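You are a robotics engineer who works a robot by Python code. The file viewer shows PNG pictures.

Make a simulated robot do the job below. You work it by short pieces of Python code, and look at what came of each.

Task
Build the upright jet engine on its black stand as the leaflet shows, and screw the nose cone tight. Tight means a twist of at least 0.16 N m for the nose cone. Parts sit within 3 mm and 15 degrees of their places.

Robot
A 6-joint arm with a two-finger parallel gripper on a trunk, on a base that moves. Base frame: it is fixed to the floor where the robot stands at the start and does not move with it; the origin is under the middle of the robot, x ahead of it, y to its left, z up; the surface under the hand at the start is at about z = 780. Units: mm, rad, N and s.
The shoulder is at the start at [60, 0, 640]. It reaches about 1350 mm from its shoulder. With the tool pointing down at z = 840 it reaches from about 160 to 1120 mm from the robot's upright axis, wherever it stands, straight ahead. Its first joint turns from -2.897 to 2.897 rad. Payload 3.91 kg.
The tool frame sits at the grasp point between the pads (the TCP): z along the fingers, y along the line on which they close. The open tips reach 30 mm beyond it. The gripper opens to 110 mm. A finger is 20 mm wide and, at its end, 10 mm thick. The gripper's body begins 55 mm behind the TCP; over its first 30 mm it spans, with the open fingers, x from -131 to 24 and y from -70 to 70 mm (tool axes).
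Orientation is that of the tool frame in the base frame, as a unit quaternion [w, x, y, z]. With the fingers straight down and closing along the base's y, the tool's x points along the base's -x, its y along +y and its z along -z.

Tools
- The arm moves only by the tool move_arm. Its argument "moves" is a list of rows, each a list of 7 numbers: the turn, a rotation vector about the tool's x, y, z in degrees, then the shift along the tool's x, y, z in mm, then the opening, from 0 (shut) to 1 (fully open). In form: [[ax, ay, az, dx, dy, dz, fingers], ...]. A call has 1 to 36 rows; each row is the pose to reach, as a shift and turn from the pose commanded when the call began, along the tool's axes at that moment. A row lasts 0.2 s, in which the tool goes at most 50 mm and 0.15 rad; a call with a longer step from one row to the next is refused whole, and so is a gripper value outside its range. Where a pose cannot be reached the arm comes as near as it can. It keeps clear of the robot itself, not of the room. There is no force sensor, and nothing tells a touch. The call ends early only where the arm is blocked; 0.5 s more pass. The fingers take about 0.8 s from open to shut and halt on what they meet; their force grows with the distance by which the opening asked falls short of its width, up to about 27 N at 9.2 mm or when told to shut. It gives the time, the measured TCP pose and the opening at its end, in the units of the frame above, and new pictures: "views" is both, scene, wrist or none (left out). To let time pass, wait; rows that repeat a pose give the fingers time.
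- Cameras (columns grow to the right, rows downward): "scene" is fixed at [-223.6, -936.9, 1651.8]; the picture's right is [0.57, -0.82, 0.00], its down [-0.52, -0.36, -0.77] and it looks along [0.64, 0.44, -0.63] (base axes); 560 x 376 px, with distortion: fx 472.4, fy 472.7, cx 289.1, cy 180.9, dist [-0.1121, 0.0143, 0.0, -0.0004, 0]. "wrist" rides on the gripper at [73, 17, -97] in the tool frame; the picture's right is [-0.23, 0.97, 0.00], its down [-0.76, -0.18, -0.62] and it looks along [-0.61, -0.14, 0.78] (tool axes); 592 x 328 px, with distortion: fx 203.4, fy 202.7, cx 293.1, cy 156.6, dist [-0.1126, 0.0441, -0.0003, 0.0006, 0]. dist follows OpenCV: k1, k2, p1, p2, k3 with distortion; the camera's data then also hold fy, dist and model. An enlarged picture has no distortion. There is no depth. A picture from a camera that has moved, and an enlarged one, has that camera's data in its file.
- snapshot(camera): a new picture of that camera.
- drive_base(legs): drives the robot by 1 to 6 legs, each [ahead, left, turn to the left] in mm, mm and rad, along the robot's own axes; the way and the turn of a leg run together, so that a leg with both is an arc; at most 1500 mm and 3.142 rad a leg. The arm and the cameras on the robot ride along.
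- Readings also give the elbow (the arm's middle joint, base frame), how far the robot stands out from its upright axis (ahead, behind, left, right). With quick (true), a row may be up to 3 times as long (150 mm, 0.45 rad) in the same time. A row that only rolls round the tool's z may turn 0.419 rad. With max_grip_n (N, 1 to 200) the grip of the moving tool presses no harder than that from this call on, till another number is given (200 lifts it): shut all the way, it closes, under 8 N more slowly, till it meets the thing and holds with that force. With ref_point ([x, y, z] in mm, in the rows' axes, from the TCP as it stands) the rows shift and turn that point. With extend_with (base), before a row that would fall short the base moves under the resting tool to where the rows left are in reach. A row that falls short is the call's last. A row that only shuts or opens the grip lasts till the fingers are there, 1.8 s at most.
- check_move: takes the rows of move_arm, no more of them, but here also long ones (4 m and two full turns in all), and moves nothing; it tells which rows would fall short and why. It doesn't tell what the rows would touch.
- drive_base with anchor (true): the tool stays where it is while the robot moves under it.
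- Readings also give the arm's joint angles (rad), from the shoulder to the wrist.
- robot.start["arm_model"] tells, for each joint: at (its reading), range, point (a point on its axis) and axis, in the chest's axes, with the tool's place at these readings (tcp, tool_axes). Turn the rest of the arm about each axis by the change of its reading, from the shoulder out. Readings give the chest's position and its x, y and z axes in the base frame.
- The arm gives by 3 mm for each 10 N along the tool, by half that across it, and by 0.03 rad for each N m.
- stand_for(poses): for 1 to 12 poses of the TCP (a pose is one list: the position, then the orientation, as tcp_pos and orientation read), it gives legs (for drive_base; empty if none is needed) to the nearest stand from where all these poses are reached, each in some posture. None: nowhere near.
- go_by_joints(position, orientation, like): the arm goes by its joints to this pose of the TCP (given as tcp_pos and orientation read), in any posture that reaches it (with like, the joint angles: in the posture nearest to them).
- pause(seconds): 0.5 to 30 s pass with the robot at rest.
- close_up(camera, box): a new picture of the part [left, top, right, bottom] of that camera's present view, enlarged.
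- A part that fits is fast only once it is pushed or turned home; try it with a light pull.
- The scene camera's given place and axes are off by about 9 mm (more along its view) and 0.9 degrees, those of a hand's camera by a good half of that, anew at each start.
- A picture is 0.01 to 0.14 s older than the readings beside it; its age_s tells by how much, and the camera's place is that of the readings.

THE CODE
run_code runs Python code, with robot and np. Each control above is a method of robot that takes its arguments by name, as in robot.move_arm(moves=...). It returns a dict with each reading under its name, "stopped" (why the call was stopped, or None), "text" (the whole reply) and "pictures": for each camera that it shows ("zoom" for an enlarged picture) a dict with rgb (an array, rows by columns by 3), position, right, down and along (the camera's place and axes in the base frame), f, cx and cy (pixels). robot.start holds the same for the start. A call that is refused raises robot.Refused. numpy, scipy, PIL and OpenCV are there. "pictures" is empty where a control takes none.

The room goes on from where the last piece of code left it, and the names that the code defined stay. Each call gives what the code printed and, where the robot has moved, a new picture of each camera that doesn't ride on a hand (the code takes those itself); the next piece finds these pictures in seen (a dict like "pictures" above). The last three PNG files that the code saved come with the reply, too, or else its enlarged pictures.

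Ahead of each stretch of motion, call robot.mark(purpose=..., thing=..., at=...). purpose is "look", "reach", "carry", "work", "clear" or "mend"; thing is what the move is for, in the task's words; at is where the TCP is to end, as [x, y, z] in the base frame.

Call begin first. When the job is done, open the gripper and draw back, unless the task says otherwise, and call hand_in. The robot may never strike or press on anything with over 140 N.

Request:
begin()

```text
The code runs in /workdir/runs/start0.
t: 0.0
tcp_pos: [528.7, -268.6, 1067.8]
orientation: [0.0, 0.0, 1.0, 0.0]
grip_width: 110.0
joint angles: [0.52, -0.094, 0.0, 1.674, 0.0, 1.56, -0.52]
elbow: [52.0, 6.5, 1233.5]
robot x, y, heading: [0.1, 2.1, -0.005]
stands out: [664.0, 305.0, 305.0, 338.0]
chest position: [61.3, -0.6, 638.7]
chest axes: [[1.0, 0.0, -0.0024], [0.0, 1.0, 0.0008], [0.0024, -0.0008, 1.0]]
at 0 s; pictures: scene
```

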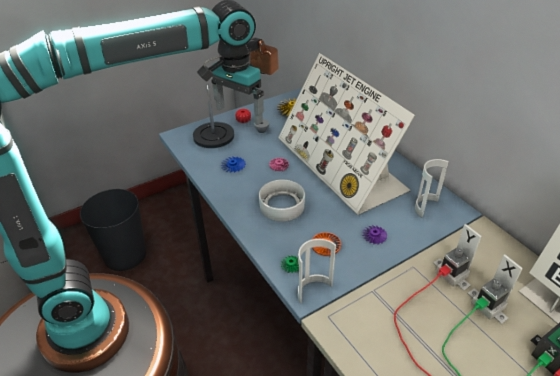

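```python
from PIL import Image
import json
print({k:v for k,v in robot.start.items() if k not in('pictures',)})
def save(p,name): Image.fromarray(p['rgb']).save(name)
r=robot.close_up(camera='scene',box=[270,45,425,220])
print(r['text'])
z=r['pictures']['zoom'];print({k:(v if k!='rgb' else v.shape) for k,v in z.items()})
save(z,'leaf.png')
r=robot.close_up(camera='scene',box=[170,70,310,190]);save(r['pictures']['zoom'],'z1.png')
r=robot.close_up(camera='scene',box=[245,165,405,310]);save(r['pictures']['zoom'],'z2.png')
```

```text
{'stopped': None, 'text': 't: 0.0\ntcp_pos: [528.7, -268.6, 1067.8]\norientation: [0.0, 0.0, 1.0, 0.0]\ngrip_width: 110.0\njoint angles: [0.52, -0.094, 0.0, 1.674, 0.0, 1.56, -0.52]\nelbow: [52.0, 6.5, 1233.5]\nrobot x, y, heading: [0.1, 2.1, -0.005]\nstands out: [664.0, 305.0, 305.0, 338.0]\nchest position: [61.3, -0.6, 638.7]\nchest axes: [[1.0, 0.0, -0.0024], [0.0, 1.0, 0.0008], [0.0024, -0.0008, 1.0]]', 't': 0.0, 'tcp_pos': [528.7, -268.6, 1067.8], 'orientation': [0.0, 0.0, 1.0, 0.0], 'grip_width': 110.0, 'joint angles': [0.52, -0.094, 0.0, 1.674, 0.0, 1.56, -0.52], 'elbow': [52.0, 6.5, 1233.5], 'robot x, y, heading': [0.1, 2.1, -0.005], 'stands out': [664.0, 305.0, 305.0, 338.0], 'chest position': [61.3, -0.6, 638.7], 'chest axes': [[1.0, 0.0, -0.0024], [0.0, 1.0, 0.0008], [0.0024, -0.0008, 1.0]], 'arm_model': {'at': [0.51941, -0.09355, 0.0, 1.67429, 0.00052, 1.55963, -0.51941], 'range': [[-2.86234, 2.86234], [-1.46608, 2.05949], [0.0, 0.0], [0.03491, 2.56563], [-2.86234, 2.86234], [-2.00713, 2.00713], [-3.00197, 3.00197]], 'point': [[-1.2, 0.4, -149.3], [-1.5, 0.5, 0.7], [-16.3, 8.9, 177.7], [-11.0, 5.6, 595.2], [141.3, -81.5, 640.1], [464.3, -266.2, 637.3], [464.6, -266.2, 567.3]], 'axis': [[0.0024, -0.0008, -1.0], [0.4964, 0.8681, 0.0005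], [0.0, 0.0, 0.0], [0.4964, 0.8681, 0.0005], [0.8681, -0.4963, -0.0075], [0.4964, 0.8681, 0.0011], [0.0037, -0.0009, -1.0]], 'slides': [False, False, False, False, False, False, False], 'tcp': [465.1, -266.4, 432.3], 'tool_axes': [[-1.0, 0.0, -0.0037], [0.0, 1.0, -0.0009], [0.0037, -0.0009, -1.0]]}}
2.11 times; it has an f, cx and cy of its own
{'position': array([-223.6, -936.9, 1651.8]), 'right': array([ 0.5677, -0.8232,  0.    ]), 'down': array([-0.5207, -0.3591, -0.7745]), 'along': array([ 0.6376,  0.4397, -0.6325]), 'f': 996.7, 'cx': 154.1, 'cy': 292.1, 'age_s': 0.042, 'rgb': (375, 560, 3)}
at 0 s; pictures: leaf.png, z1.png, z2.png
```

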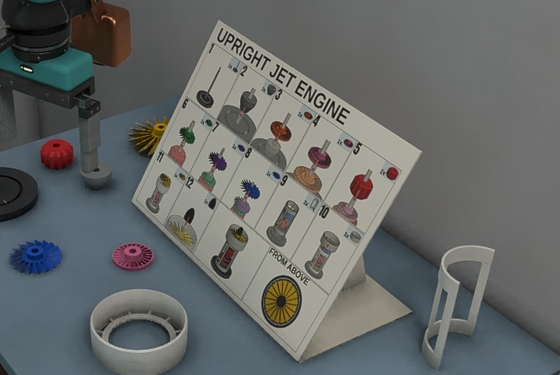

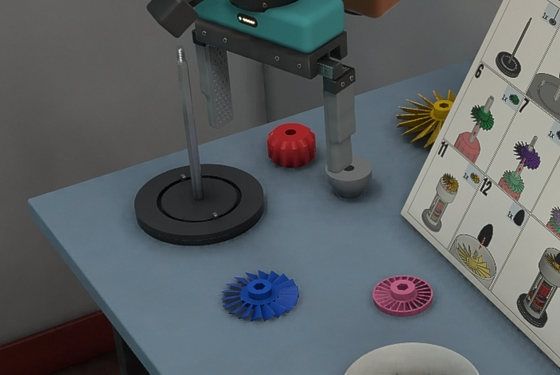

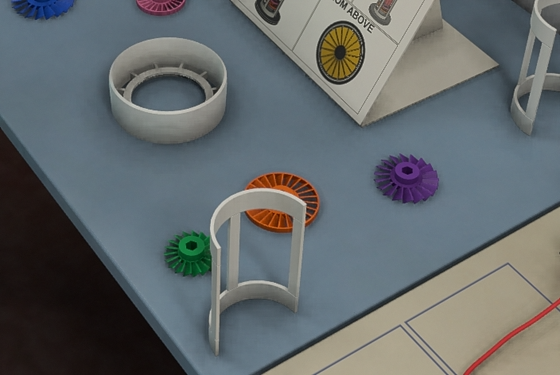

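```python
r=robot.close_up(camera='scene',box=[295,60,388,122]);save(r['pictures']['zoom'],'l1.png')
r=robot.close_up(camera='scene',box=[330,95,423,157]);save(r['pictures']['zoom'],'l2.png')
r=robot.close_up(camera='scene',box=[275,100,368,162]);save(r['pictures']['zoom'],'l3.png')
```

```text
at 0 s; pictures: l1.png, l2.png, l3.png
```

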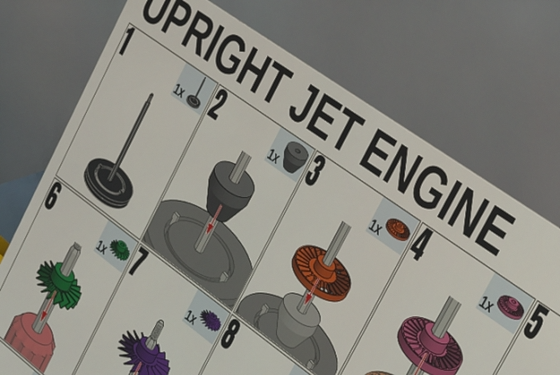

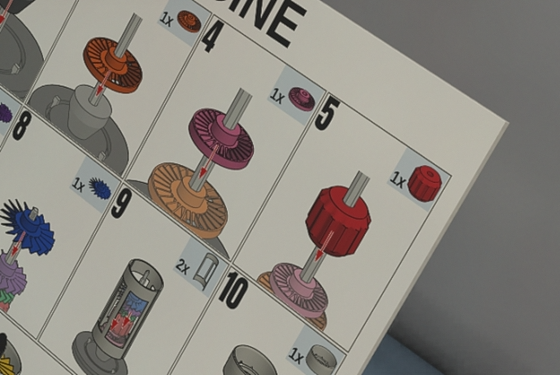

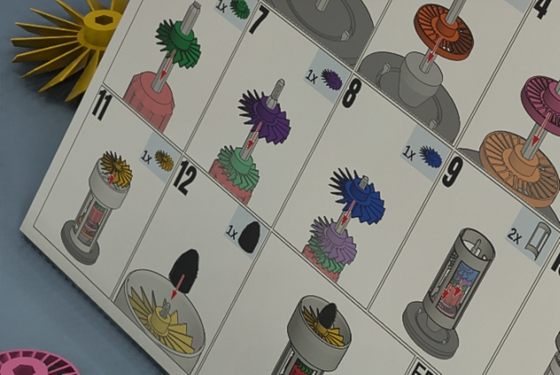

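```python
r=robot.close_up(camera='scene',box=[300,140,393,205]);save(r['pictures']['zoom'],'l4.png')
r=robot.snapshot(camera='wrist');w0=r['pictures']['wrist'];save(w0,'w0.png');print({k:(v if k!='rgb' else v.shape) for k,v in w0.items()})
r=robot.snapshot(camera='scene');s0=r['pictures']['scene'];print({k:(v if k!='rgb' else v.shape) for k,v in s0.items()})
Image.fromarray(s0['rgb']).resize((1120,752),Image.LANCZOS).save('s0.png')
```

```text
{'position': array([ 457.3, -250.3, 1165.2]), 'right': array([0.2269, 0.9739, 0.0019]), 'down': array([ 0.7623, -0.1787,  0.622 ]), 'along': array([ 0.6061, -0.1397, -0.7831]), 'f': 203.4, 'cx': 293.1, 'cy': 156.6, 'fy': 202.7, 'dist': array([-0.1126,  0.0441, -0.0003,  0.0006,  0.    ]), 'model': 'radial', 'age_s': 0.025, 'rgb': (328, 592, 3)}
{'position': array([-223.6, -936.9, 1651.8]), 'right': array([ 0.5677, -0.8232,  0.    ]), 'down': array([-0.5207, -0.3591, -0.7745]), 'along': array([ 0.6376,  0.4397, -0.6325]), 'f': 472.4, 'cx': 289.1, 'cy': 180.9, 'fy': 472.7, 'dist': array([-0.1121,  0.0143,  0.    , -0.0004,  0.    ]), 'model': 'radial', 'age_s': 0.042, 'rgb': (376, 560, 3)}
at 0 s; pictures: l4.png, w0.png, s0.png
```

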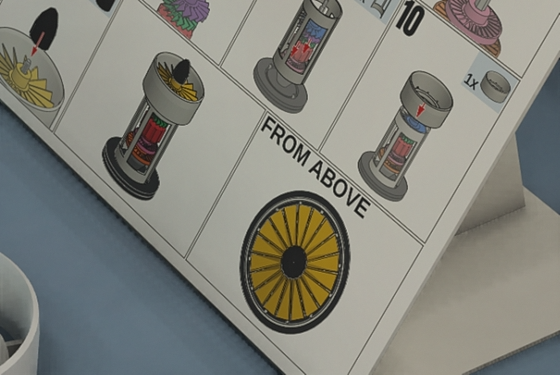

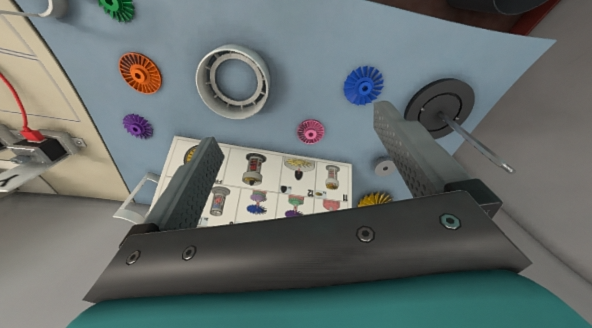

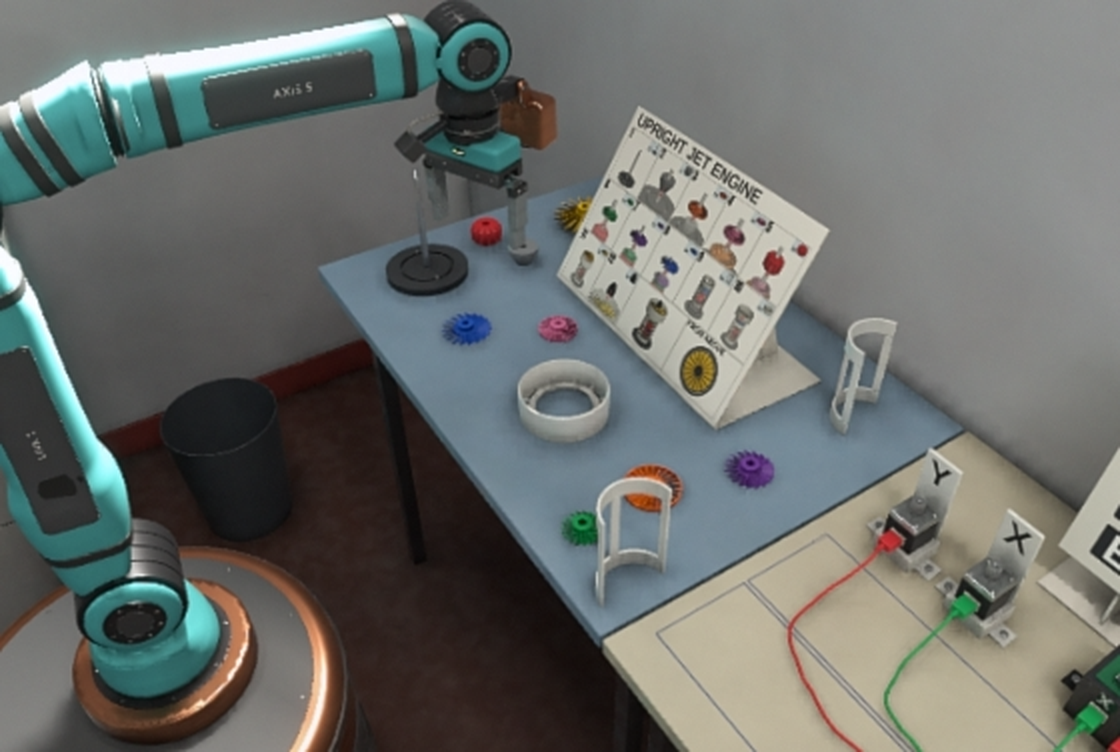

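```python
import cv2
from scipy.spatial.transform import Rotation as Rot
def camR(p): return np.array([p['right'],p['down'],p['along']]).T
def Kd(p):
    K=np.array([[p['f'],0,p['cx']],[0,p.get('fy',p['f']),p['cy']],[0,0,1.]])
    d=np.array(p['dist']) if 'dist' in p else np.zeros(5)
    return K,d
def ray(p,u,v):
    K,d=Kd(p)
    n=cv2.undistortPointsIter(np.array([[[u,v]]],float),K,d,None,None,(3,100,1e-9))[0,0]
    r=camR(p)@np.array([n[0],n[1],1.]); return r/np.linalg.norm(r)
def hit(p,u,v,z):
    r=ray(p,u,v); o=np.array(p['position']); return o+r*(z-o[2])/r[2]
def proj(p,X):
    X=np.atleast_2d(np.array(X,float)); K,d=Kd(p)
    Xc=(X-np.array(p['position']))@np.linalg.inv(camR(p)).T
    uv,_=cv2.projectPoints(Xc,np.zeros(3),np.zeros(3),K,d); return uv.reshape(-1,2)
def tri(obs):
    A=np.zeros((3,3));b=np.zeros(3)
    for p,u,v in obs:
        r=ray(p,u,v);M=np.eye(3)-np.outer(r,r);A+=M;b+=M@np.array(p['position'])
    X=np.linalg.solve(A,b)
    return X,[float(np.linalg.norm(np.cross(X-np.array(p['position']),ray(p,u,v)))) for p,u,v in obs]
def zoom(cam,box,name=None):
    r=robot.close_up(camera=cam,box=[int(b) for b in box]);z=r['pictures']['zoom']
    if name: save(z,name)
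    return z
zw1=zoom('wrist',[395,65,525,180],'a.png')
zw2=zoom('wrist',[290,55,410,210],'b.png')
zw3=zoom('wrist',[180,35,290,125],'c.png')
for z in (zw1,zw2,zw3): print({k:(v if k!='rgb' else v.shape) for k,v in z.items()})
for n,(u,v),(a,b) in [('blue',(234,163),(364,85)),('pink',(279,163),(311,131)),('purple',(375,233),(137,126)),('orange',(327,242),(141,73)),('stand',(213.5,133),(441,107)),('tip',(208,84),(511,170)),('grey',(262,124),(386,167))]:
    print(n,tri([(s0,u,v),(w0,a,b)]))
```

```text
{'position': array([ 457.3, -250.3, 1165.2]), 'right': array([0.2269, 0.9739, 0.0019]), 'down': array([ 0.7623, -0.1787,  0.622 ]), 'along': array([ 0.6061, -0.1397, -0.7831]), 'f': 539.4, 'cx': -172.8, 'cy': 261.0, 'age_s': 0.025, 'rgb': (328, 592, 3)}
{'position': array([ 457.3, -250.3, 1165.2]), 'right': array([0.2269, 0.9739, 0.0019]), 'down': array([ 0.7623, -0.1787,  0.622 ]), 'along': array([ 0.6061, -0.1397, -0.7831]), 'f': 408.2, 'cx': 175.3, 'cy': 216.0, 'age_s': 0.025, 'rgb': (328, 592, 3)}
{'position': array([ 457.3, -250.3, 1165.2]), 'right': array([0.2269, 0.9739, 0.0019]), 'down': array([ 0.7623, -0.1787,  0.622 ]), 'along': array([ 0.6061, -0.1397, -0.7831]), 'f': 681.2, 'cx': 502.8, 'cy': 434.6, 'age_s': 0.025, 'rgb': (328, 592, 3)}
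blue (array([ 612.51429069, -152.83082557,  794.20276786]), [4.986569837898714, 4.986569837898866])
pink (array([ 690.82342412, -265.56211746,  792.14438955]), [3.9877488968273567, 3.9877488968273074])
purple (array([ 588.63774313, -637.50508033,  791.42943708]), [5.133305166927749, 5.133305166927865])
orange (array([ 493.23753496, -551.46207338,  791.1737015 ]), [5.5431983291520925, 5.543198329152023])
stand (array([676.66085307, -13.80216418, 816.95691698]), [6.491673485328795, 6.491673485328861])
tip (array([ 611.90046546,  -88.56157551, 1041.69272875]), [0.5937934517302295, 0.5937934517300687])
grey (array([ 824.01420964, -102.7354938 ,  803.07579396]), [2.4866785832168055, 2.4866785832166265])
at 0 s; pictures: a.png, b.png, c.png
```

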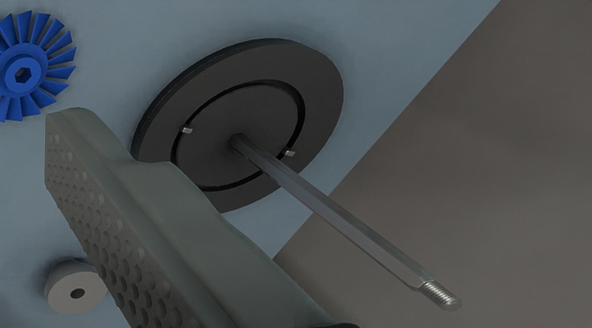

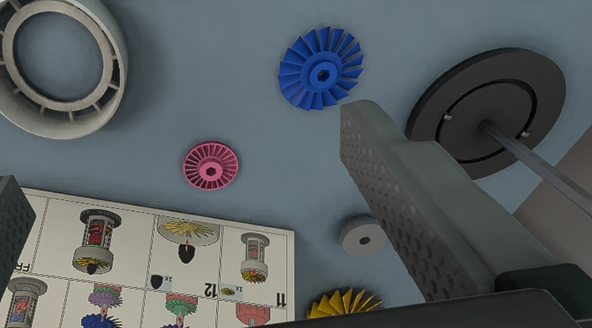

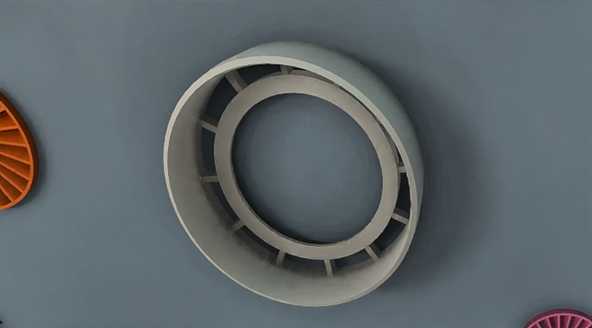

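```python
zs1=zoom('scene',[170,82,263,150],'a.png')
zs2=zoom('scene',[220,80,313,142],'b.png')
zs3=zoom('scene',[385,150,478,222],'c.png')
for z in (zs1,zs2,zs3): print({k:(v if k!='rgb' else v.shape) for k,v in z.items() if k in('f','cx','cy')})
```

```text
{'f': 2568.1, 'cx': 678.6, 'cy': 543.5}
{'f': 2826.5, 'cx': 416.3, 'cy': 608.0}
{'f': 2418.7, 'cx': -460.1, 'cy': 161.0}
at 0 s; pictures: a.png, b.png, c.png
```

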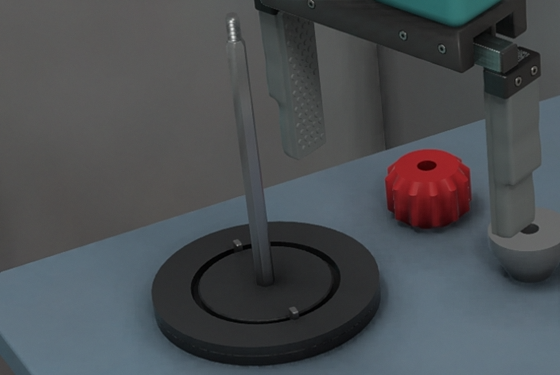

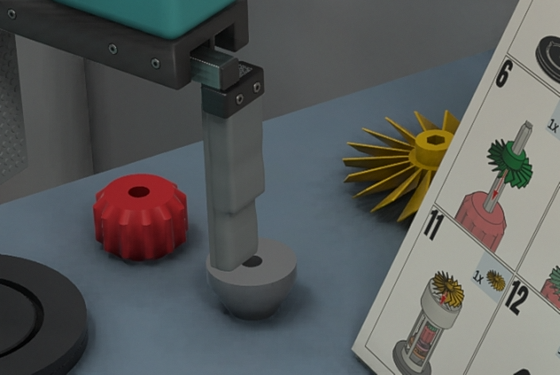

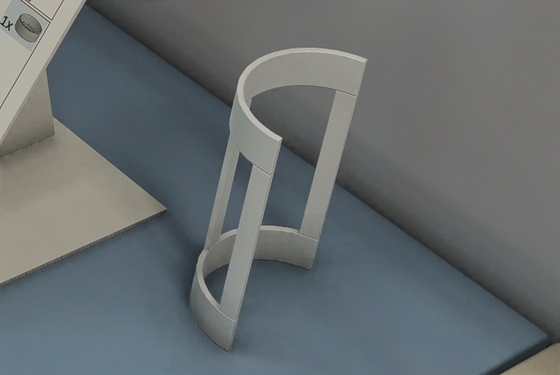

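```python
zs4=zoom('scene',[265,228,370,306],'a.png')
zs5=zoom('scene',[235,165,328,227],'b.png')
zw4=zoom('wrist',[0,0,180,145],'c.png')
for z in (zs4,zs5,zw4): print({k:(v if k!='rgb' else v.shape) for k,v in z.items() if k in('f','cx','cy')})
```

```text
{'f': 2234.6, 'cx': 143.6, 'cy': -222.9}
{'f': 2837.2, 'cx': 325.6, 'cy': 96.6}
{'f': 425.3, 'cx': 705.3, 'cy': 353.0}
at 0 s; pictures: a.png, b.png, c.png
```

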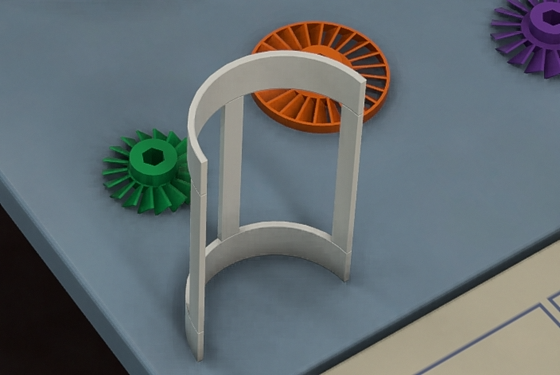

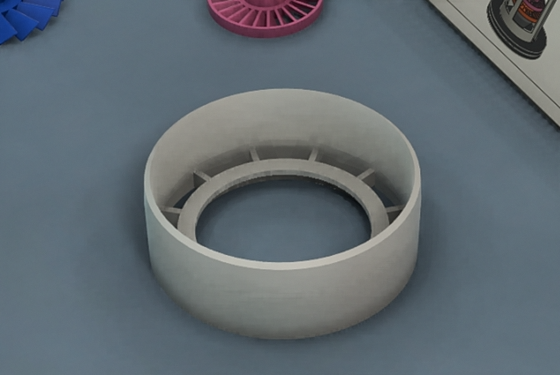

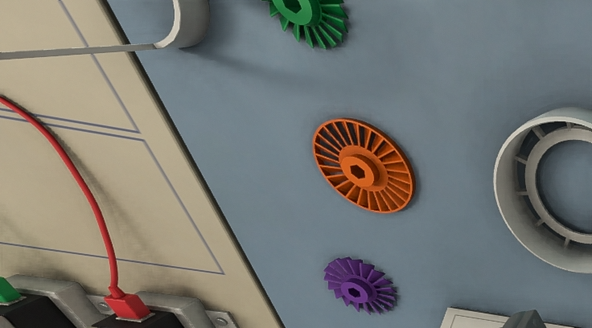

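```python
np.set_printoptions(precision=2,suppress=True,linewidth=160)
print('tip',tri([(zs1,232,15),(zw1,456,304)]))
print('hex top',tri([(zs1,235,42),(zw1,421,284)]))
print('shaft base',tri([(zs1,264,281),(zw1,238,142)]))
print('key near(-y)',tri([(zs1,294,311),(zw1,187,130)]))
print('key far(+y)',tri([(zs1,238,243),(zw1,290,153)]))
print('grey',tri([(zs2,252,261),(zw1,77,293)]))
print('green',tri([(zs4,152,156),(zw4,292,3)]))
for n,uv in [('standL',(152,290)),('standR',(381,275)),('standnear',(270,348)),('standfar',(262,222))]:
    print(n,hit(zs1,*uv,792))
for n,uv in [('redtop',(139,191)),('redL',(95,215)),('redR',(188,212)),]:
    print(n,hit(zs2,*uv,815))
for n,uv in [('fan',(433,139))]:
    print(n,hit(zs2,*uv,800))
for n,uv in [('c1 a',(199,359)),('c1 b',(349,281)),('in',(270,255))]:
    print(n,hit(zs4,*uv,780))
for n,uv in [('c2 a',(229,350)),('c2 b',(311,269))]:
    print(n,hit(zs3,*uv,780))
for z in (920,930,940,950,960):
    print(z,hit(zs4,204,162,z),hit(zs4,364,81,z),hit(zs3,279,141,z),hit(zs3,366,60,z))
for z in (810,820,830):
    print(z,hit(zs5,144,185,z),hit(zs5,420,175,z),hit(zs5,283,89,z),hit(zs5,283,269,z))
print(hit(zs5,283,339,780))
```

```text
tip (array([675.38, -21.76, 993.72]), [1.0778078842803986, 1.077807884280482])
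hex top (array([705.26,   7.71, 954.64]), [0.07827782511986611, 0.07827782512000754])
shaft base (array([704.37,   7.97, 794.32]), [0.8458985139669503, 0.8458985139670536])
key near(-y) (array([681.27, -36.07, 802.11]), [1.6612012628485675, 1.661201262848588])
key far(+y) (array([717.79,  41.16, 802.42]), [1.7562338699007696, 1.756233869900911])
grey (array([ 816.08, -108.64,  813.96]), [1.701727360071683, 1.701727360071799])
green (array([ 390.31, -516.72,  799.13]), [1.730953936773272, 1.730953936773311])
standL [661.78  58.82 792.  ]
standR [752.7  -44.18 792.  ]
standnear [656.25 -40.41 792.  ]
standfar [756.86  55.6  792.  ]
redtop [840.05 -10.96 815.  ]
redL [805.58  -6.99 815.  ]
redR [837.91 -48.18 815.  ]
fan [1005.72 -101.27  800.  ]
c1 a [ 315.75 -596.43  780.  ]
c1 b [ 394.61 -631.17  780.  ]
in [ 386.29 -591.37  780.  ]
c2 a [ 730.76 -714.11  780.  ]
c2 b [ 815.81 -726.2   780.  ]
920 [ 314.58 -597.14  920.  ] [ 394.09 -629.76  920.  ] [ 729.44 -713.52  920.  ] [ 816.79 -725.3   920.  ]
930 [ 307.22 -601.78  930.  ] [ 385.65 -633.96  930.  ] [ 716.42 -716.57  930.  ] [ 802.58 -728.19  930.  ]
940 [ 299.87 -606.42  940.  ] [ 377.21 -638.15  940.  ] [ 703.4  -719.62  940.  ] [ 788.36 -731.09  940.  ]
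950 [ 292.51 -611.07  950.  ] [ 368.77 -642.35  950.  ] [ 690.37 -722.67  950.  ] [ 774.14 -733.98  950.  ]
960 [ 285.16 -615.71  960.  ] [ 360.33 -646.55  960.  ] [ 677.35 -725.73  960.  ] [ 759.93 -736.87  960.  ]
810 [ 526.42 -320.    810.  ] [ 603.01 -418.89  810.  ] [ 618.26 -331.98  810.  ] [ 516.47 -403.95  810.  ]
820 [ 517.51 -327.33  820.  ] [ 593.19 -425.04  820.  ] [ 608.26 -339.17  820.  ] [ 507.68 -410.28  820.  ]
830 [ 508.6  -334.66  830.  ] [ 583.37 -431.19  830.  ] [ 598.26 -346.36  830.  ] [ 498.88 -416.61  830.  ]
[ 505.85 -411.1   780.  ]
at 0 s; pictures: none, as the robot has not moved
```

```python
A=hit(s0,279,137,782);B=hit(s0,358,213,782);print('leaf bottom',A,B,np.linalg.norm(A-B))
print('wrist',hit(w0,351,165,782),hit(w0,175,136,782))
e=(B-A)/np.linalg.norm(B-A)
for P,uv in((A,(319.5,53.5)),(B,(414.5,115))):
    r=ray(s0,*uv);o=s0['position'];t=((P-o)@e)/(r@e);print('top',o+t*r)
print('foot',hit(s0,410,190,781))
for n,uv in [('t1',(159.5,134)),('t2',(301,320)),('t3',(481,215)),('t4',(290,92))]: print(n,hit(s0,*uv,780))
# shaft tip assuming vertical
for z in (960,965,970,975,980): print(z,hit(zs1,232,13,z),hit(zw1,458,305,z))
zh=zoom('scene',[185,0,300,110],'a.png')
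zw5=zoom('wrist',[90,90,520,328],'b.png')
```

```text
leaf bottom [ 822.11 -175.42  782.  ] [ 646.12 -562.7   782.  ] 425.3981979473533
wrist [ 813.46 -183.2   782.  ] [ 632.7 -569.6  782. ]
top [ 957.15 -236.78 1041.31]
top [ 780.14 -623.61 1043.23]
foot [ 817.18 -640.49  781.  ]
t1 [613.05 168.5  780.  ]
t2 [ 278.96 -621.6   780.  ]
t3 [ 831.64 -845.77  780.  ]
t4 [1097.77  -29.85  780.  ]
960 [722.85  25.07 960.  ] [719.69  26.43 960.  ]
965 [716.01  18.11 965.  ] [713.3   19.68 965.  ]
970 [709.17  11.16 970.  ] [706.9   12.94 970.  ]
975 [702.33   4.21 975.  ] [700.51   6.2  975.  ]
980 [695.49  -2.74 980.  ] [694.12  -0.54 980.  ]
at 0 s; pictures: a.png, b.png
```

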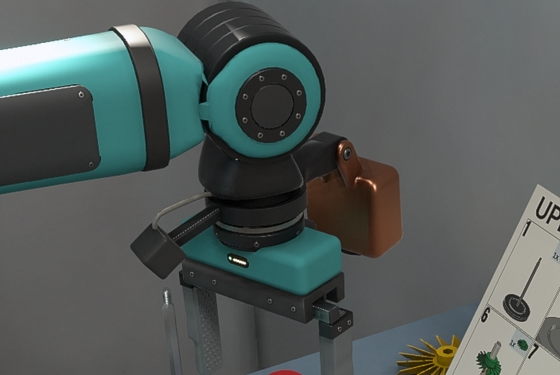

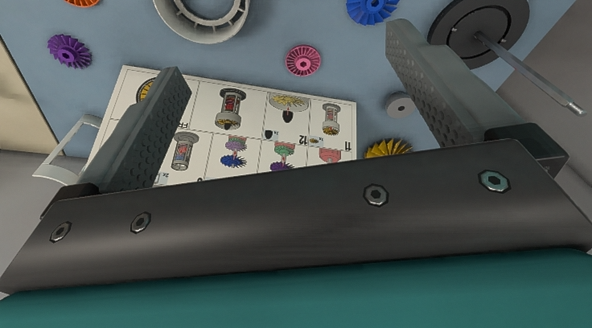

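```python
from scipy.spatial.transform import Slerp
import pickle
D0=np.diag([-1.,1,-1])
def Rd(yaw): return Rot.from_matrix(Rot.from_euler('z',yaw,degrees=True).as_matrix()@D0)
def q2R(q): return Rot.from_quat([q[1],q[2],q[3],q[0]])
def yawof(R):
    M=R.as_matrix(); return np.degrees(np.arctan2(-M[0,1],M[1,1]))
S={'p':np.array(robot.start['tcp_pos'],float),'R':Rd(0),'g':1.0,'last':robot.start}
LOG=[]
def plan(wps,v=42.,w=0.135,blend=40.,acc=0.35):
    # wps: (pos, yaw|Rot|None, grip_mm|None)
    P=[S['p'].copy()];Rs=[S['R']];G=[S['g']]
    for p,y,g in wps:
        P.append(np.array(p,float))
        Rs.append(Rs[-1] if y is None else (y if isinstance(y,Rot) else Rd(y)))
        G.append(G[-1] if g is None else g/110.)
    n=len(P)-1
    us=np.linspace(0,n,400*n+1)
    P=np.array(P)
    pos=np.array([np.interp(us,np.arange(n+1),P[:,k]) for k in range(3)]).T
    L=np.linalg.norm(np.diff(P,axis=0),axis=1)
    for i in range(1,n):
        if L[i-1]<1e-6 or L[i]<1e-6: continue
        b=min(blend,0.48*L[i-1],0.48*L[i]); u0=i-b/L[i-1];u1=i+b/L[i]
        a=P[i]+(P[i-1]-P[i])*b/L[i-1];c=P[i]+(P[i+1]-P[i])*b/L[i]
        m=(us>=u0)&(us<=u1); t=np.interp(us[m],[u0,i,u1],[0,.5,1])[:,None]
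        pos[m]=(1-t)**2*a+2*t*(1-t)*P[i]+t**2*c
    rots=Slerp(np.arange(n+1),Rot.concatenate(Rs))(us)
    gs=np.interp(us,np.arange(n+1),G)
    dp=np.linalg.norm(np.diff(pos,axis=0),axis=1);da=(rots[:-1].inv()*rots[1:]).magnitude()
    vv=np.array(v,float)*np.ones(n); vs=vv[np.minimum(us[:-1].astype(int),n-1)]
    ds=np.maximum.reduce([dp/vs,da/w,np.abs(np.diff(gs))/0.25])+1e-9
    s=np.r_[0,np.cumsum(ds)];T=s[-1]
    # trapezoid in s (unit speed = one row)
    ta=min(1/acc,np.sqrt(T/acc));vm=acc*ta;Tt=T/vm+ta;N=max(1,int(np.ceil(Tt)))
    tt=np.arange(1,N+1)*Tt/N
    ss=np.where(tt<ta,.5*acc*tt**2,np.where(tt>Tt-ta,T-.5*acc*(Tt-tt)**2,.5*acc*ta**2+vm*(tt-ta)))
    uu=np.interp(ss,s,us);uu[-1]=n
    pp=np.array([np.interp(uu,us,pos[:,k]) for k in range(3)]).T
    rr=Slerp(np.arange(n+1),Rot.concatenate(Rs))(uu)
    return [(pp[i],rr[i],float(np.interp(uu[i],us,gs))) for i in range(N)]
def torows(tr):
    Ri=S['R'].inv()
    return [[float(x) for x in np.r_[np.degrees((Ri*R).as_rotvec()),Ri.apply(p-S['p']),min(1,max(0,g))]] for p,R,g in tr]
def report(r):
    R=q2R(r['orientation']);e=np.degrees((R*S['R'].inv()).as_rotvec())
    print('t %.1f'%r['t'],'tcp',r['tcp_pos'],'cmd',S['p'],'yaw %.1f'%yawof(R),'rerr',e,'grip',r['grip_width'],'q',r['joint angles'],'STOPPED '+str(r['stopped']) if r['stopped'] else '')
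def run(tr,**kw):
    for i in range(0,len(tr),36):
        part=tr[i:i+36]
        r=robot.move_arm(moves=torows(part),**kw)
        S['p'],S['R'],S['g']=part[-1][0].copy(),part[-1][1],part[-1][2];S['last']=r
        LOG.append((S['p'].copy(),S['R'],{k:v for k,v in r.items() if k!='pictures'}))
        report(r)
        if r['stopped']: print(r['text']);break
    return r
def go(wps,v=42.,w=0.135,blend=40.,acc=0.35,**kw): return run(plan(wps,v,w,blend,acc),**kw)
def grip(mm,**kw): return run([(S['p'].copy(),S['R'],mm/110.)],**kw)
PICS={}
def snap(name,cam='wrist',out=None):
    r=robot.snapshot(camera=cam);p=r['pictures'][cam];p['tcp']=np.array(S['last']['tcp_pos']);p['quat']=S['last']['orientation'];p['cmd']=(S['p'].copy(),S['R']);PICS[name]=p
    if out: Image.fromarray(p['rgb']).resize((p['rgb'].shape[1]*2,p['rgb'].shape[0]*2),Image.LANCZOS).save(out)
    return p
w0['tcp']=np.array(robot.start['tcp_pos']);w0['quat']=robot.start['orientation'];w0['cmd']=(S['p'].copy(),S['R']);PICS['w0']=w0
# extra enlarged pictures from the start pose for later calibration
def zat(cam,p,X,half,name=None):
    u,v=proj(p,X)[0];H,W=p['rgb'].shape[:2];hw=half*W/H
    l=int(round(np.clip(u-hw,0,W-2*hw)));t=int(round(np.clip(v-half,0,H-2*half)))
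    return zoom(cam,[l,t,min(W,l+int(round(2*hw))),min(H,t+int(round(2*half)))],name)
Z={}
for n,X in dict(blue=(612,-153,794),pink=(691,-265,792),stand=(705,5,794),tip=(703,6,965),grey=(816,-108,814),orange=(493,-551,792),purple=(589,-637,792)).items():
    Z['w0',n]=zat('wrist',w0,X,28); Z['s0',n]=zat('scene',s0,X,31)
robot.mark(purpose='reach',thing='grey tail cone',at=[816,-108,834])
r=go([((690,-170,1050),0,85)])
print(r['text'])
w1=snap('w1',out='a.png');print({k:v for k,v in w1.items() if k!='rgb'})
```

```text
t 3.4 tcp [690.4, -169.4, 1052.4] cmd [ 690. -170. 1050.] yaw -0.0 rerr [0.23 0.34 0.  ] grip 84.7 q [0.264, 0.093, 0.0, 1.499, 0.0, 1.552, -0.262] 
t: 3.4
tcp_pos: [690.4, -169.4, 1052.4]
orientation: [-0.003, 0.0, 1.0, 0.002]
grip_width: 84.7
joint angles: [0.264, 0.093, 0.0, 1.499, 0.0, 1.552, -0.262]
elbow: [158.4, -25.2, 1225.3]
joints allow a turn about the tool's z of: [3.142, -2.618]
robot x, y, heading: [0.1, 2.1, -0.005]
stands out: [824.0, 305.0, 305.0, 305.0]
chest position: [62.9, 0.8, 639.8]
chest axes: [[1.0, 0.0, -0.0034], [0.0, 1.0, 0.0007], [0.0034, -0.0007, 1.0]]
{'position': array([ 617.2, -152.1, 1150.3]), 'right': array([ 0.23,  0.97, -0.  ]), 'down': array([ 0.77, -0.18,  0.62]), 'along': array([ 0.6 , -0.14, -0.79]), 'f': 203.4, 'cx': 293.1, 'cy': 156.6, 'fy': 202.7, 'dist': array([-0.11,  0.04, -0.  ,  0.  ,  0.  ]), 'model': 'radial', 'age_s': 0.016, 'tcp': array([ 690.4, -169.4, 1052.4]), 'quat': [-0.003, 0.0, 1.0, 0.002], 'cmd': (array([ 690., -170., 1050.]), Rotation.from_matrix(array([[-1.,  0.,  0.],
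                            [ 0.,  1.,  0.],
                            [ 0.,  0., -1.]])))}
at 3 s; pictures: scene, a.png
```

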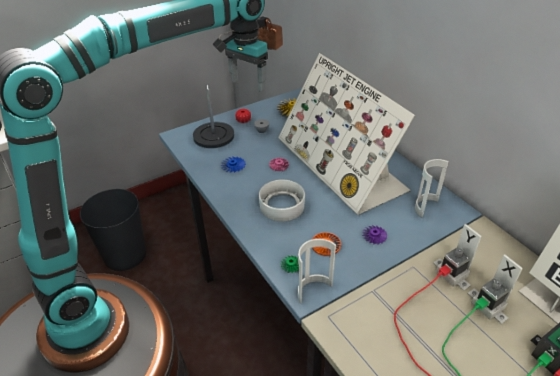

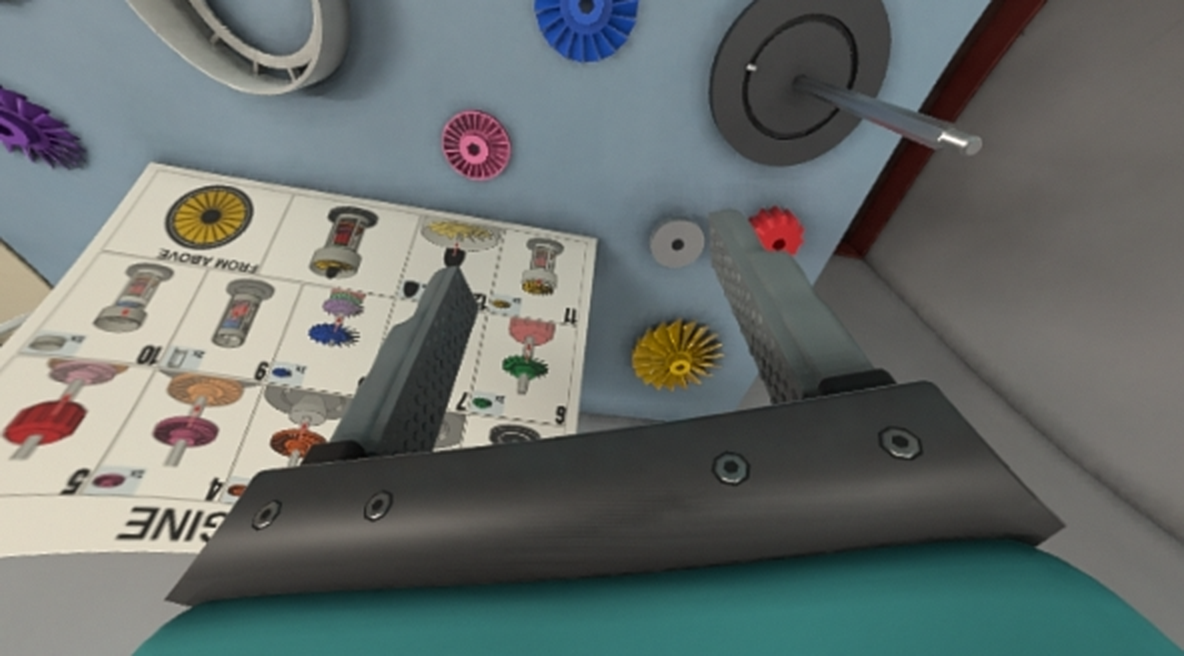

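```python
np.set_printoptions(precision=4,suppress=True,linewidth=160)
print(w1['right'],w1['down'],w1['along'])
np.set_printoptions(precision=2,suppress=True,linewidth=160)
for n,X in dict(blue=(612,-153,794),pink=(691,-265,792),stand=(705,5,794),tip=(703,6,965),grey=(816,-108,814),red=(830,-20,815),fan=(1005,-100,800)).items():
    Z['w1',n]=zat('wrist',w1,X,28)
s1=snap('s1','scene')
Z['s1','grey']=zat('scene',s1,(816,-108,814),31)
def sheet(keys,name,cols=2,scale=1):
    ims=[Z[k]['rgb'] if not isinstance(k,np.ndarray) else k for k in keys]
    H=max(i.shape[0] for i in ims);W=max(i.shape[1] for i in ims);rows=(len(ims)+cols-1)//cols
    o=np.zeros((H*rows,W*cols,3),np.uint8)
    for k,i in enumerate(ims): o[(k//cols)*H:(k//cols)*H+i.shape[0],(k%cols)*W:(k%cols)*W+i.shape[1]]=i
    im=Image.fromarray(o)
    if scale!=1: im=im.resize((int(im.width*scale),int(im.height*scale)),Image.LANCZOS)
    im.save(name)
sheet([('w1','stand'),('w1','tip'),('w1','grey'),('w1','red'),('w1','fan'),('s1','grey')],'a.png')
l1=zoom('wrist',[70,85,200,160]);l2=zoom('wrist',[190,100,300,170]);l3=zoom('wrist',[20,120,150,190]);l4=zoom('wrist',[0,170,190,255])
sheet([np.ascontiguousarray(l['rgb'][::-1,::-1]) for l in (l1,l2,l3,l4)],'b.png')
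```

```text
[ 0.2259  0.9742 -0.0008] [ 0.7655 -0.177   0.6186] [ 0.6025 -0.1404 -0.7856]
at 3 s; pictures: a.png, b.png
```

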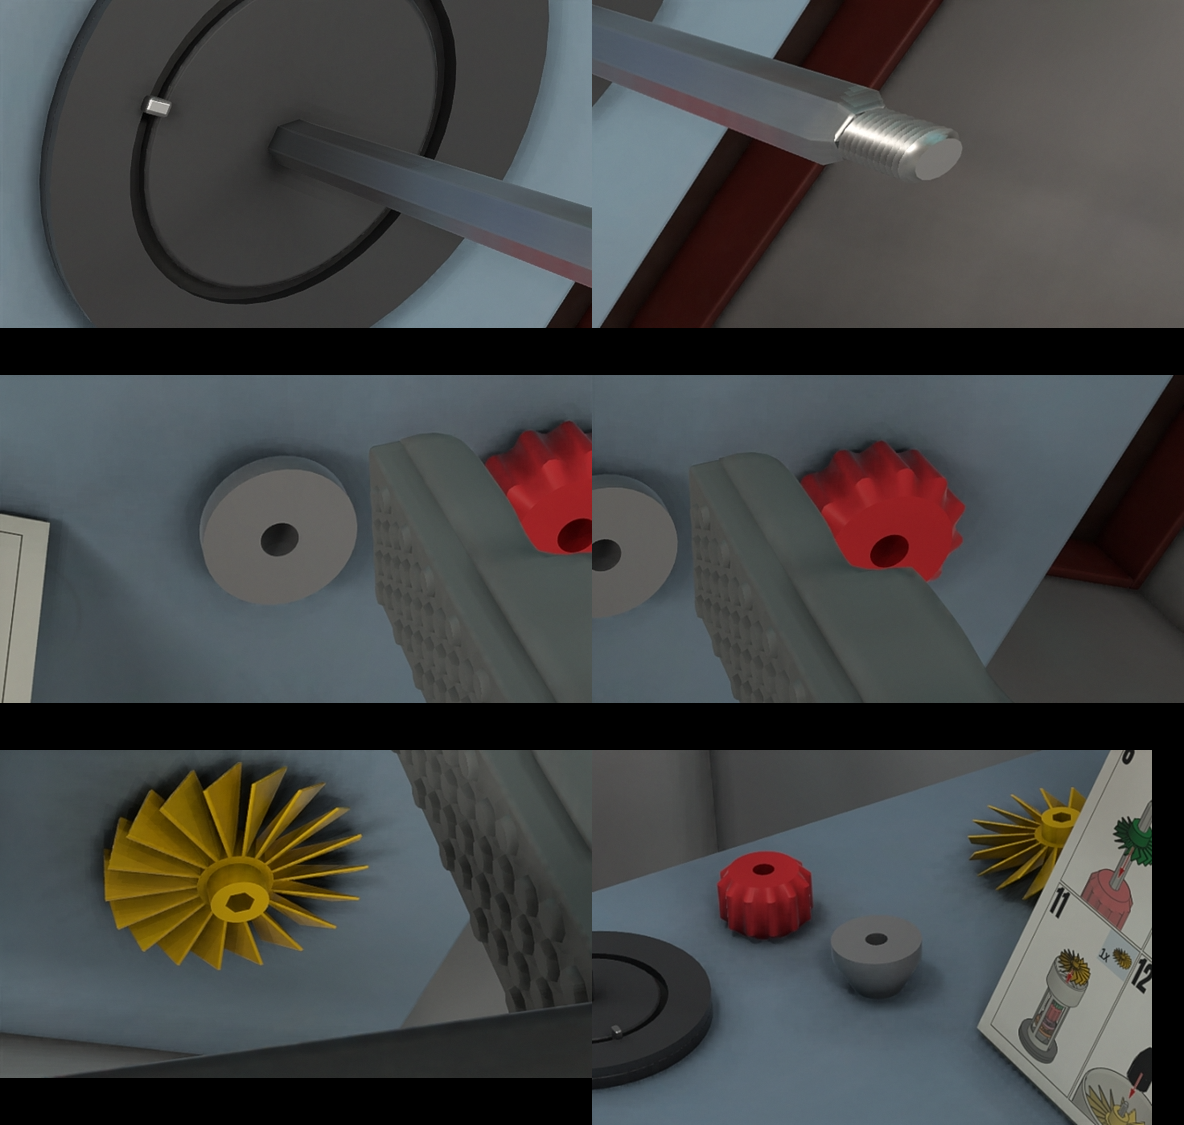

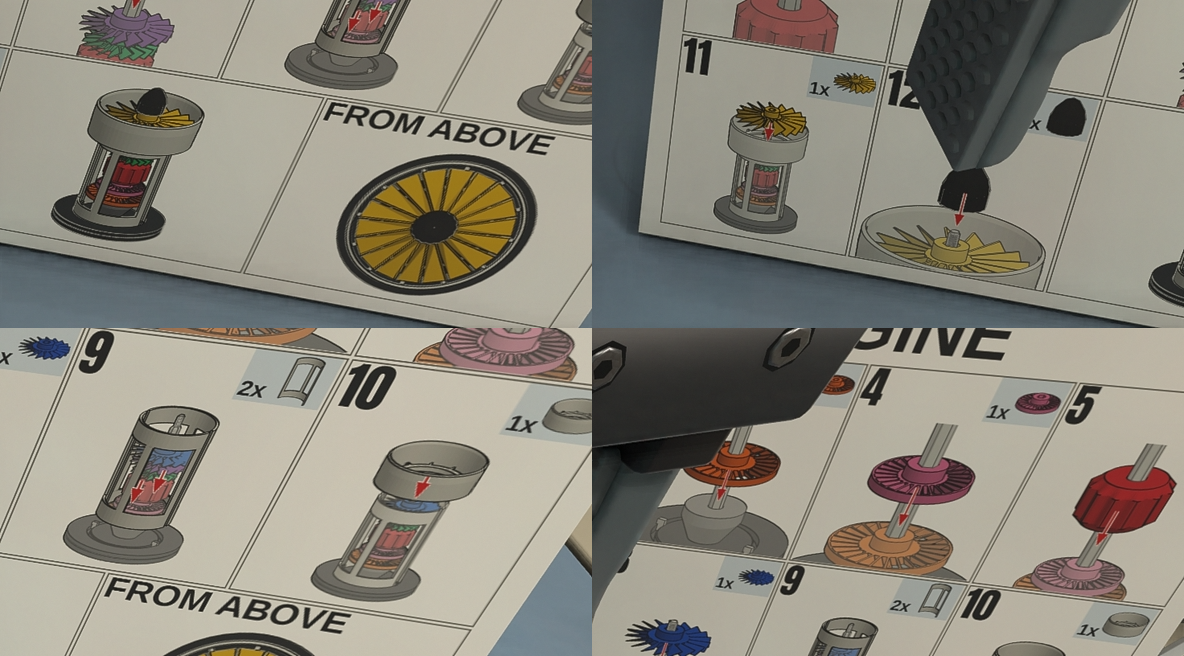

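```python
from scipy.optimize import least_squares
from scipy.ndimage import map_coordinates,gaussian_filter
print('grey',tri([(Z['w1','grey'],280,539.5-375),(zw1,77,293)]),tri([(Z['w1','grey'],280,539.5-375),(Z['s1','grey'],876-592,939-750)]))
print('tip',tri([(Z['w1','tip'],938-592,159),(zw1,457,304)]),tri([(Z['w1','tip'],938-592,159),(zs1,232,13)]))
print('red',tri([(Z['w1','red'],889-592,550-375),(Z['s1','grey'],763-592,869-750)]))
print('fan',tri([(Z['w1','fan'],240,903-750),(Z['s1','grey'],1061-592,817-750)]))
print('key',tri([(Z['w1','stand'],158,106),(zw1,187,130)]))
print('base',tri([(Z['w1','stand'],289,141),(zw1,238,142)]))
sheet([('w0','stand'),('w0','tip'),('w0','grey'),('w0','blue'),('w0','pink'),('w1','blue'),('w1','pink'),('s0','tip')],'a.png')
```

```text
grey (array([ 813.74, -109.54,  814.66]), [0.9244018485375485, 0.9244018485374256]) (array([ 813.43, -110.87,  817.12]), [0.5503161912778016, 0.5503161912776944])
tip (array([699.42,   3.98, 975.06]), [0.9695097091038835, 0.9695097091038215]) (array([698.27,   0.17, 977.98]), [0.06899242217938975, 0.06899242217934683])
red (array([830.08, -18.62, 821.9 ]), [0.4612972011414318, 0.46129720114128087])
fan (array([ 975.38, -122.89,  820.03]), [0.7918237428647102, 0.7918237428643822])
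key (array([678.35, -37.75, 805.44]), [0.8703890637131587, 0.8703890637131441])
base (array([695.12,  -1.76, 807.84]), [0.9201881927582648, 0.9201881927581296])
at 3 s; pictures: a.png
```

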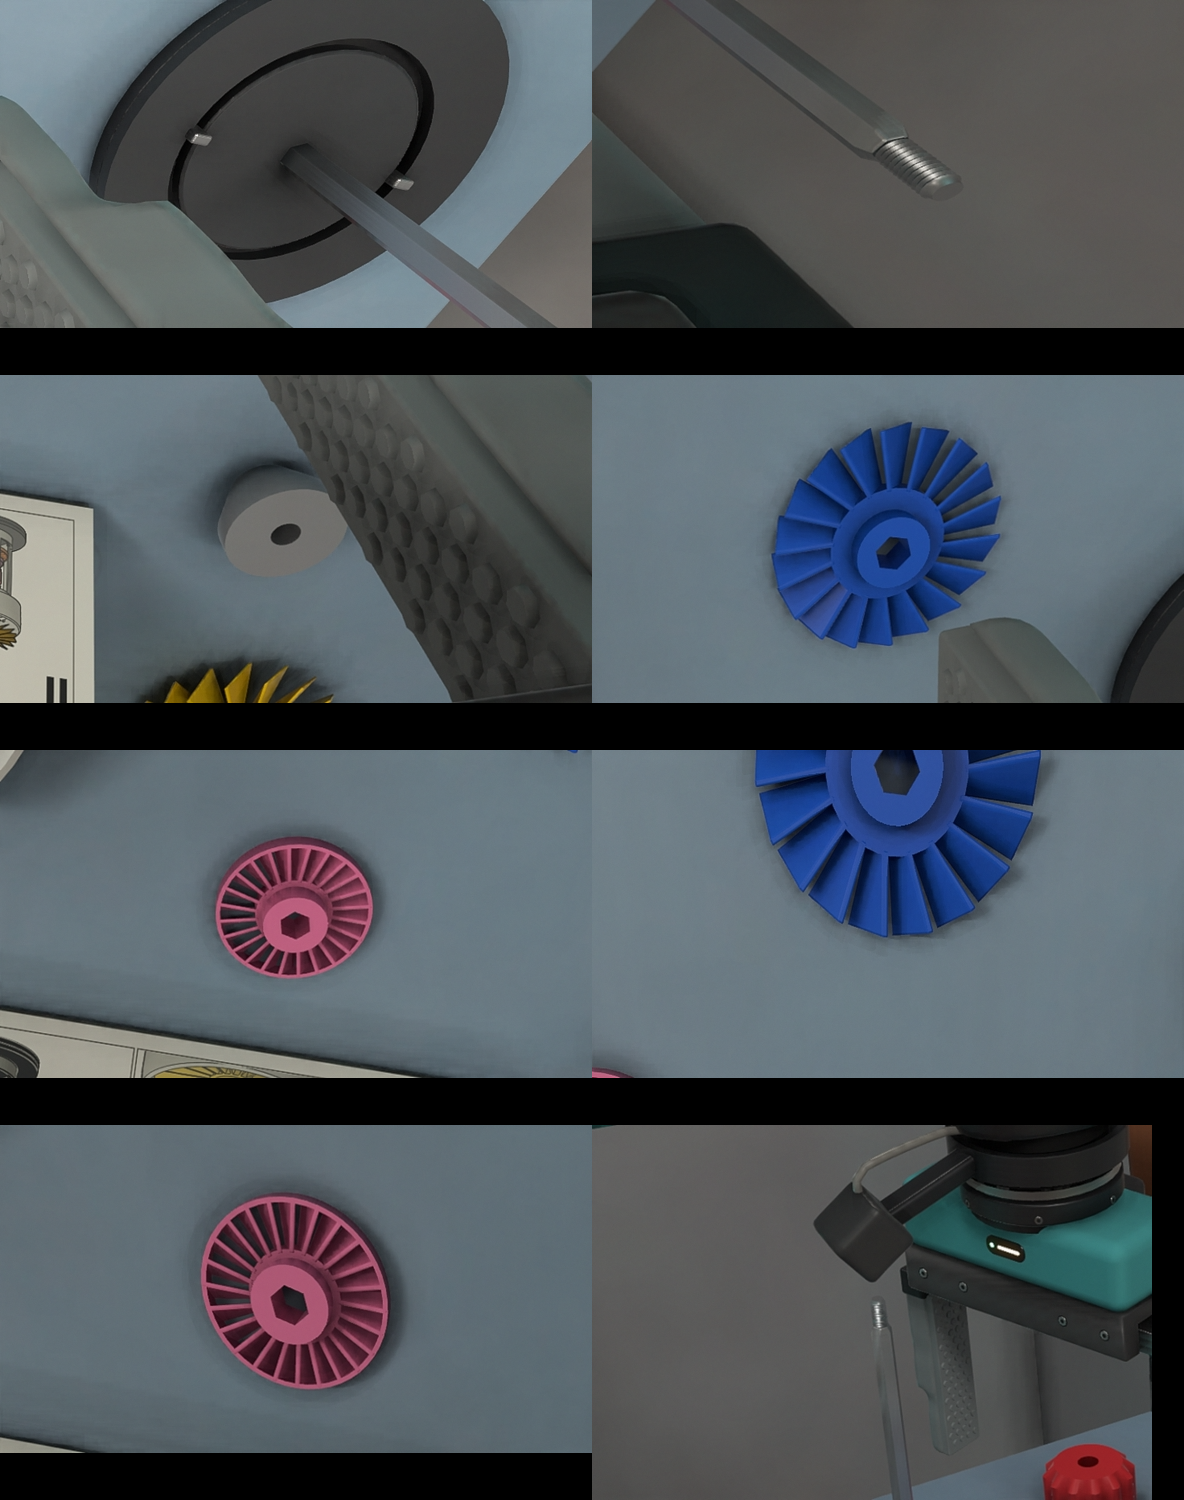

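```python
r=go([((800,-115,935),0,72),((814,-110,875),0,72)])
w2=snap('w2',out='b.png')
print(w2['position'],w2['along'])
for n,X in dict(grey=(814,-110,815),red=(830,-19,820),fan=(975,-123,820)).items():
    Z['w2',n]=zat('wrist',w2,X,40)
Z['w2','tipL']=zat('wrist',w2,(804,-146,845),28);Z['w2','tipR']=zat('wrist',w2,(804,-74,845),28)
s2=snap('s2','scene');Z['s2','grey']=zat('scene',s2,(814,-110,835),31)
sheet([('w2','grey'),('w2','red'),('w2','fan'),('s2','grey'),('w2','tipL'),('w2','tipR')],'a.png')
```

```text
t 5.7 tcp [813.6, -108.1, 877.2] cmd [ 814. -110.  875.] yaw -0.1 rerr [ 0.23 -0.11 -0.11] grip 71.9 q [0.145, 0.298, 0.0, 1.552, 0.003, 1.286, -0.145] 
[741.  -90.4 974.3] [ 0.61 -0.14 -0.78]
at 6 s; pictures: scene, b.png, a.png
```

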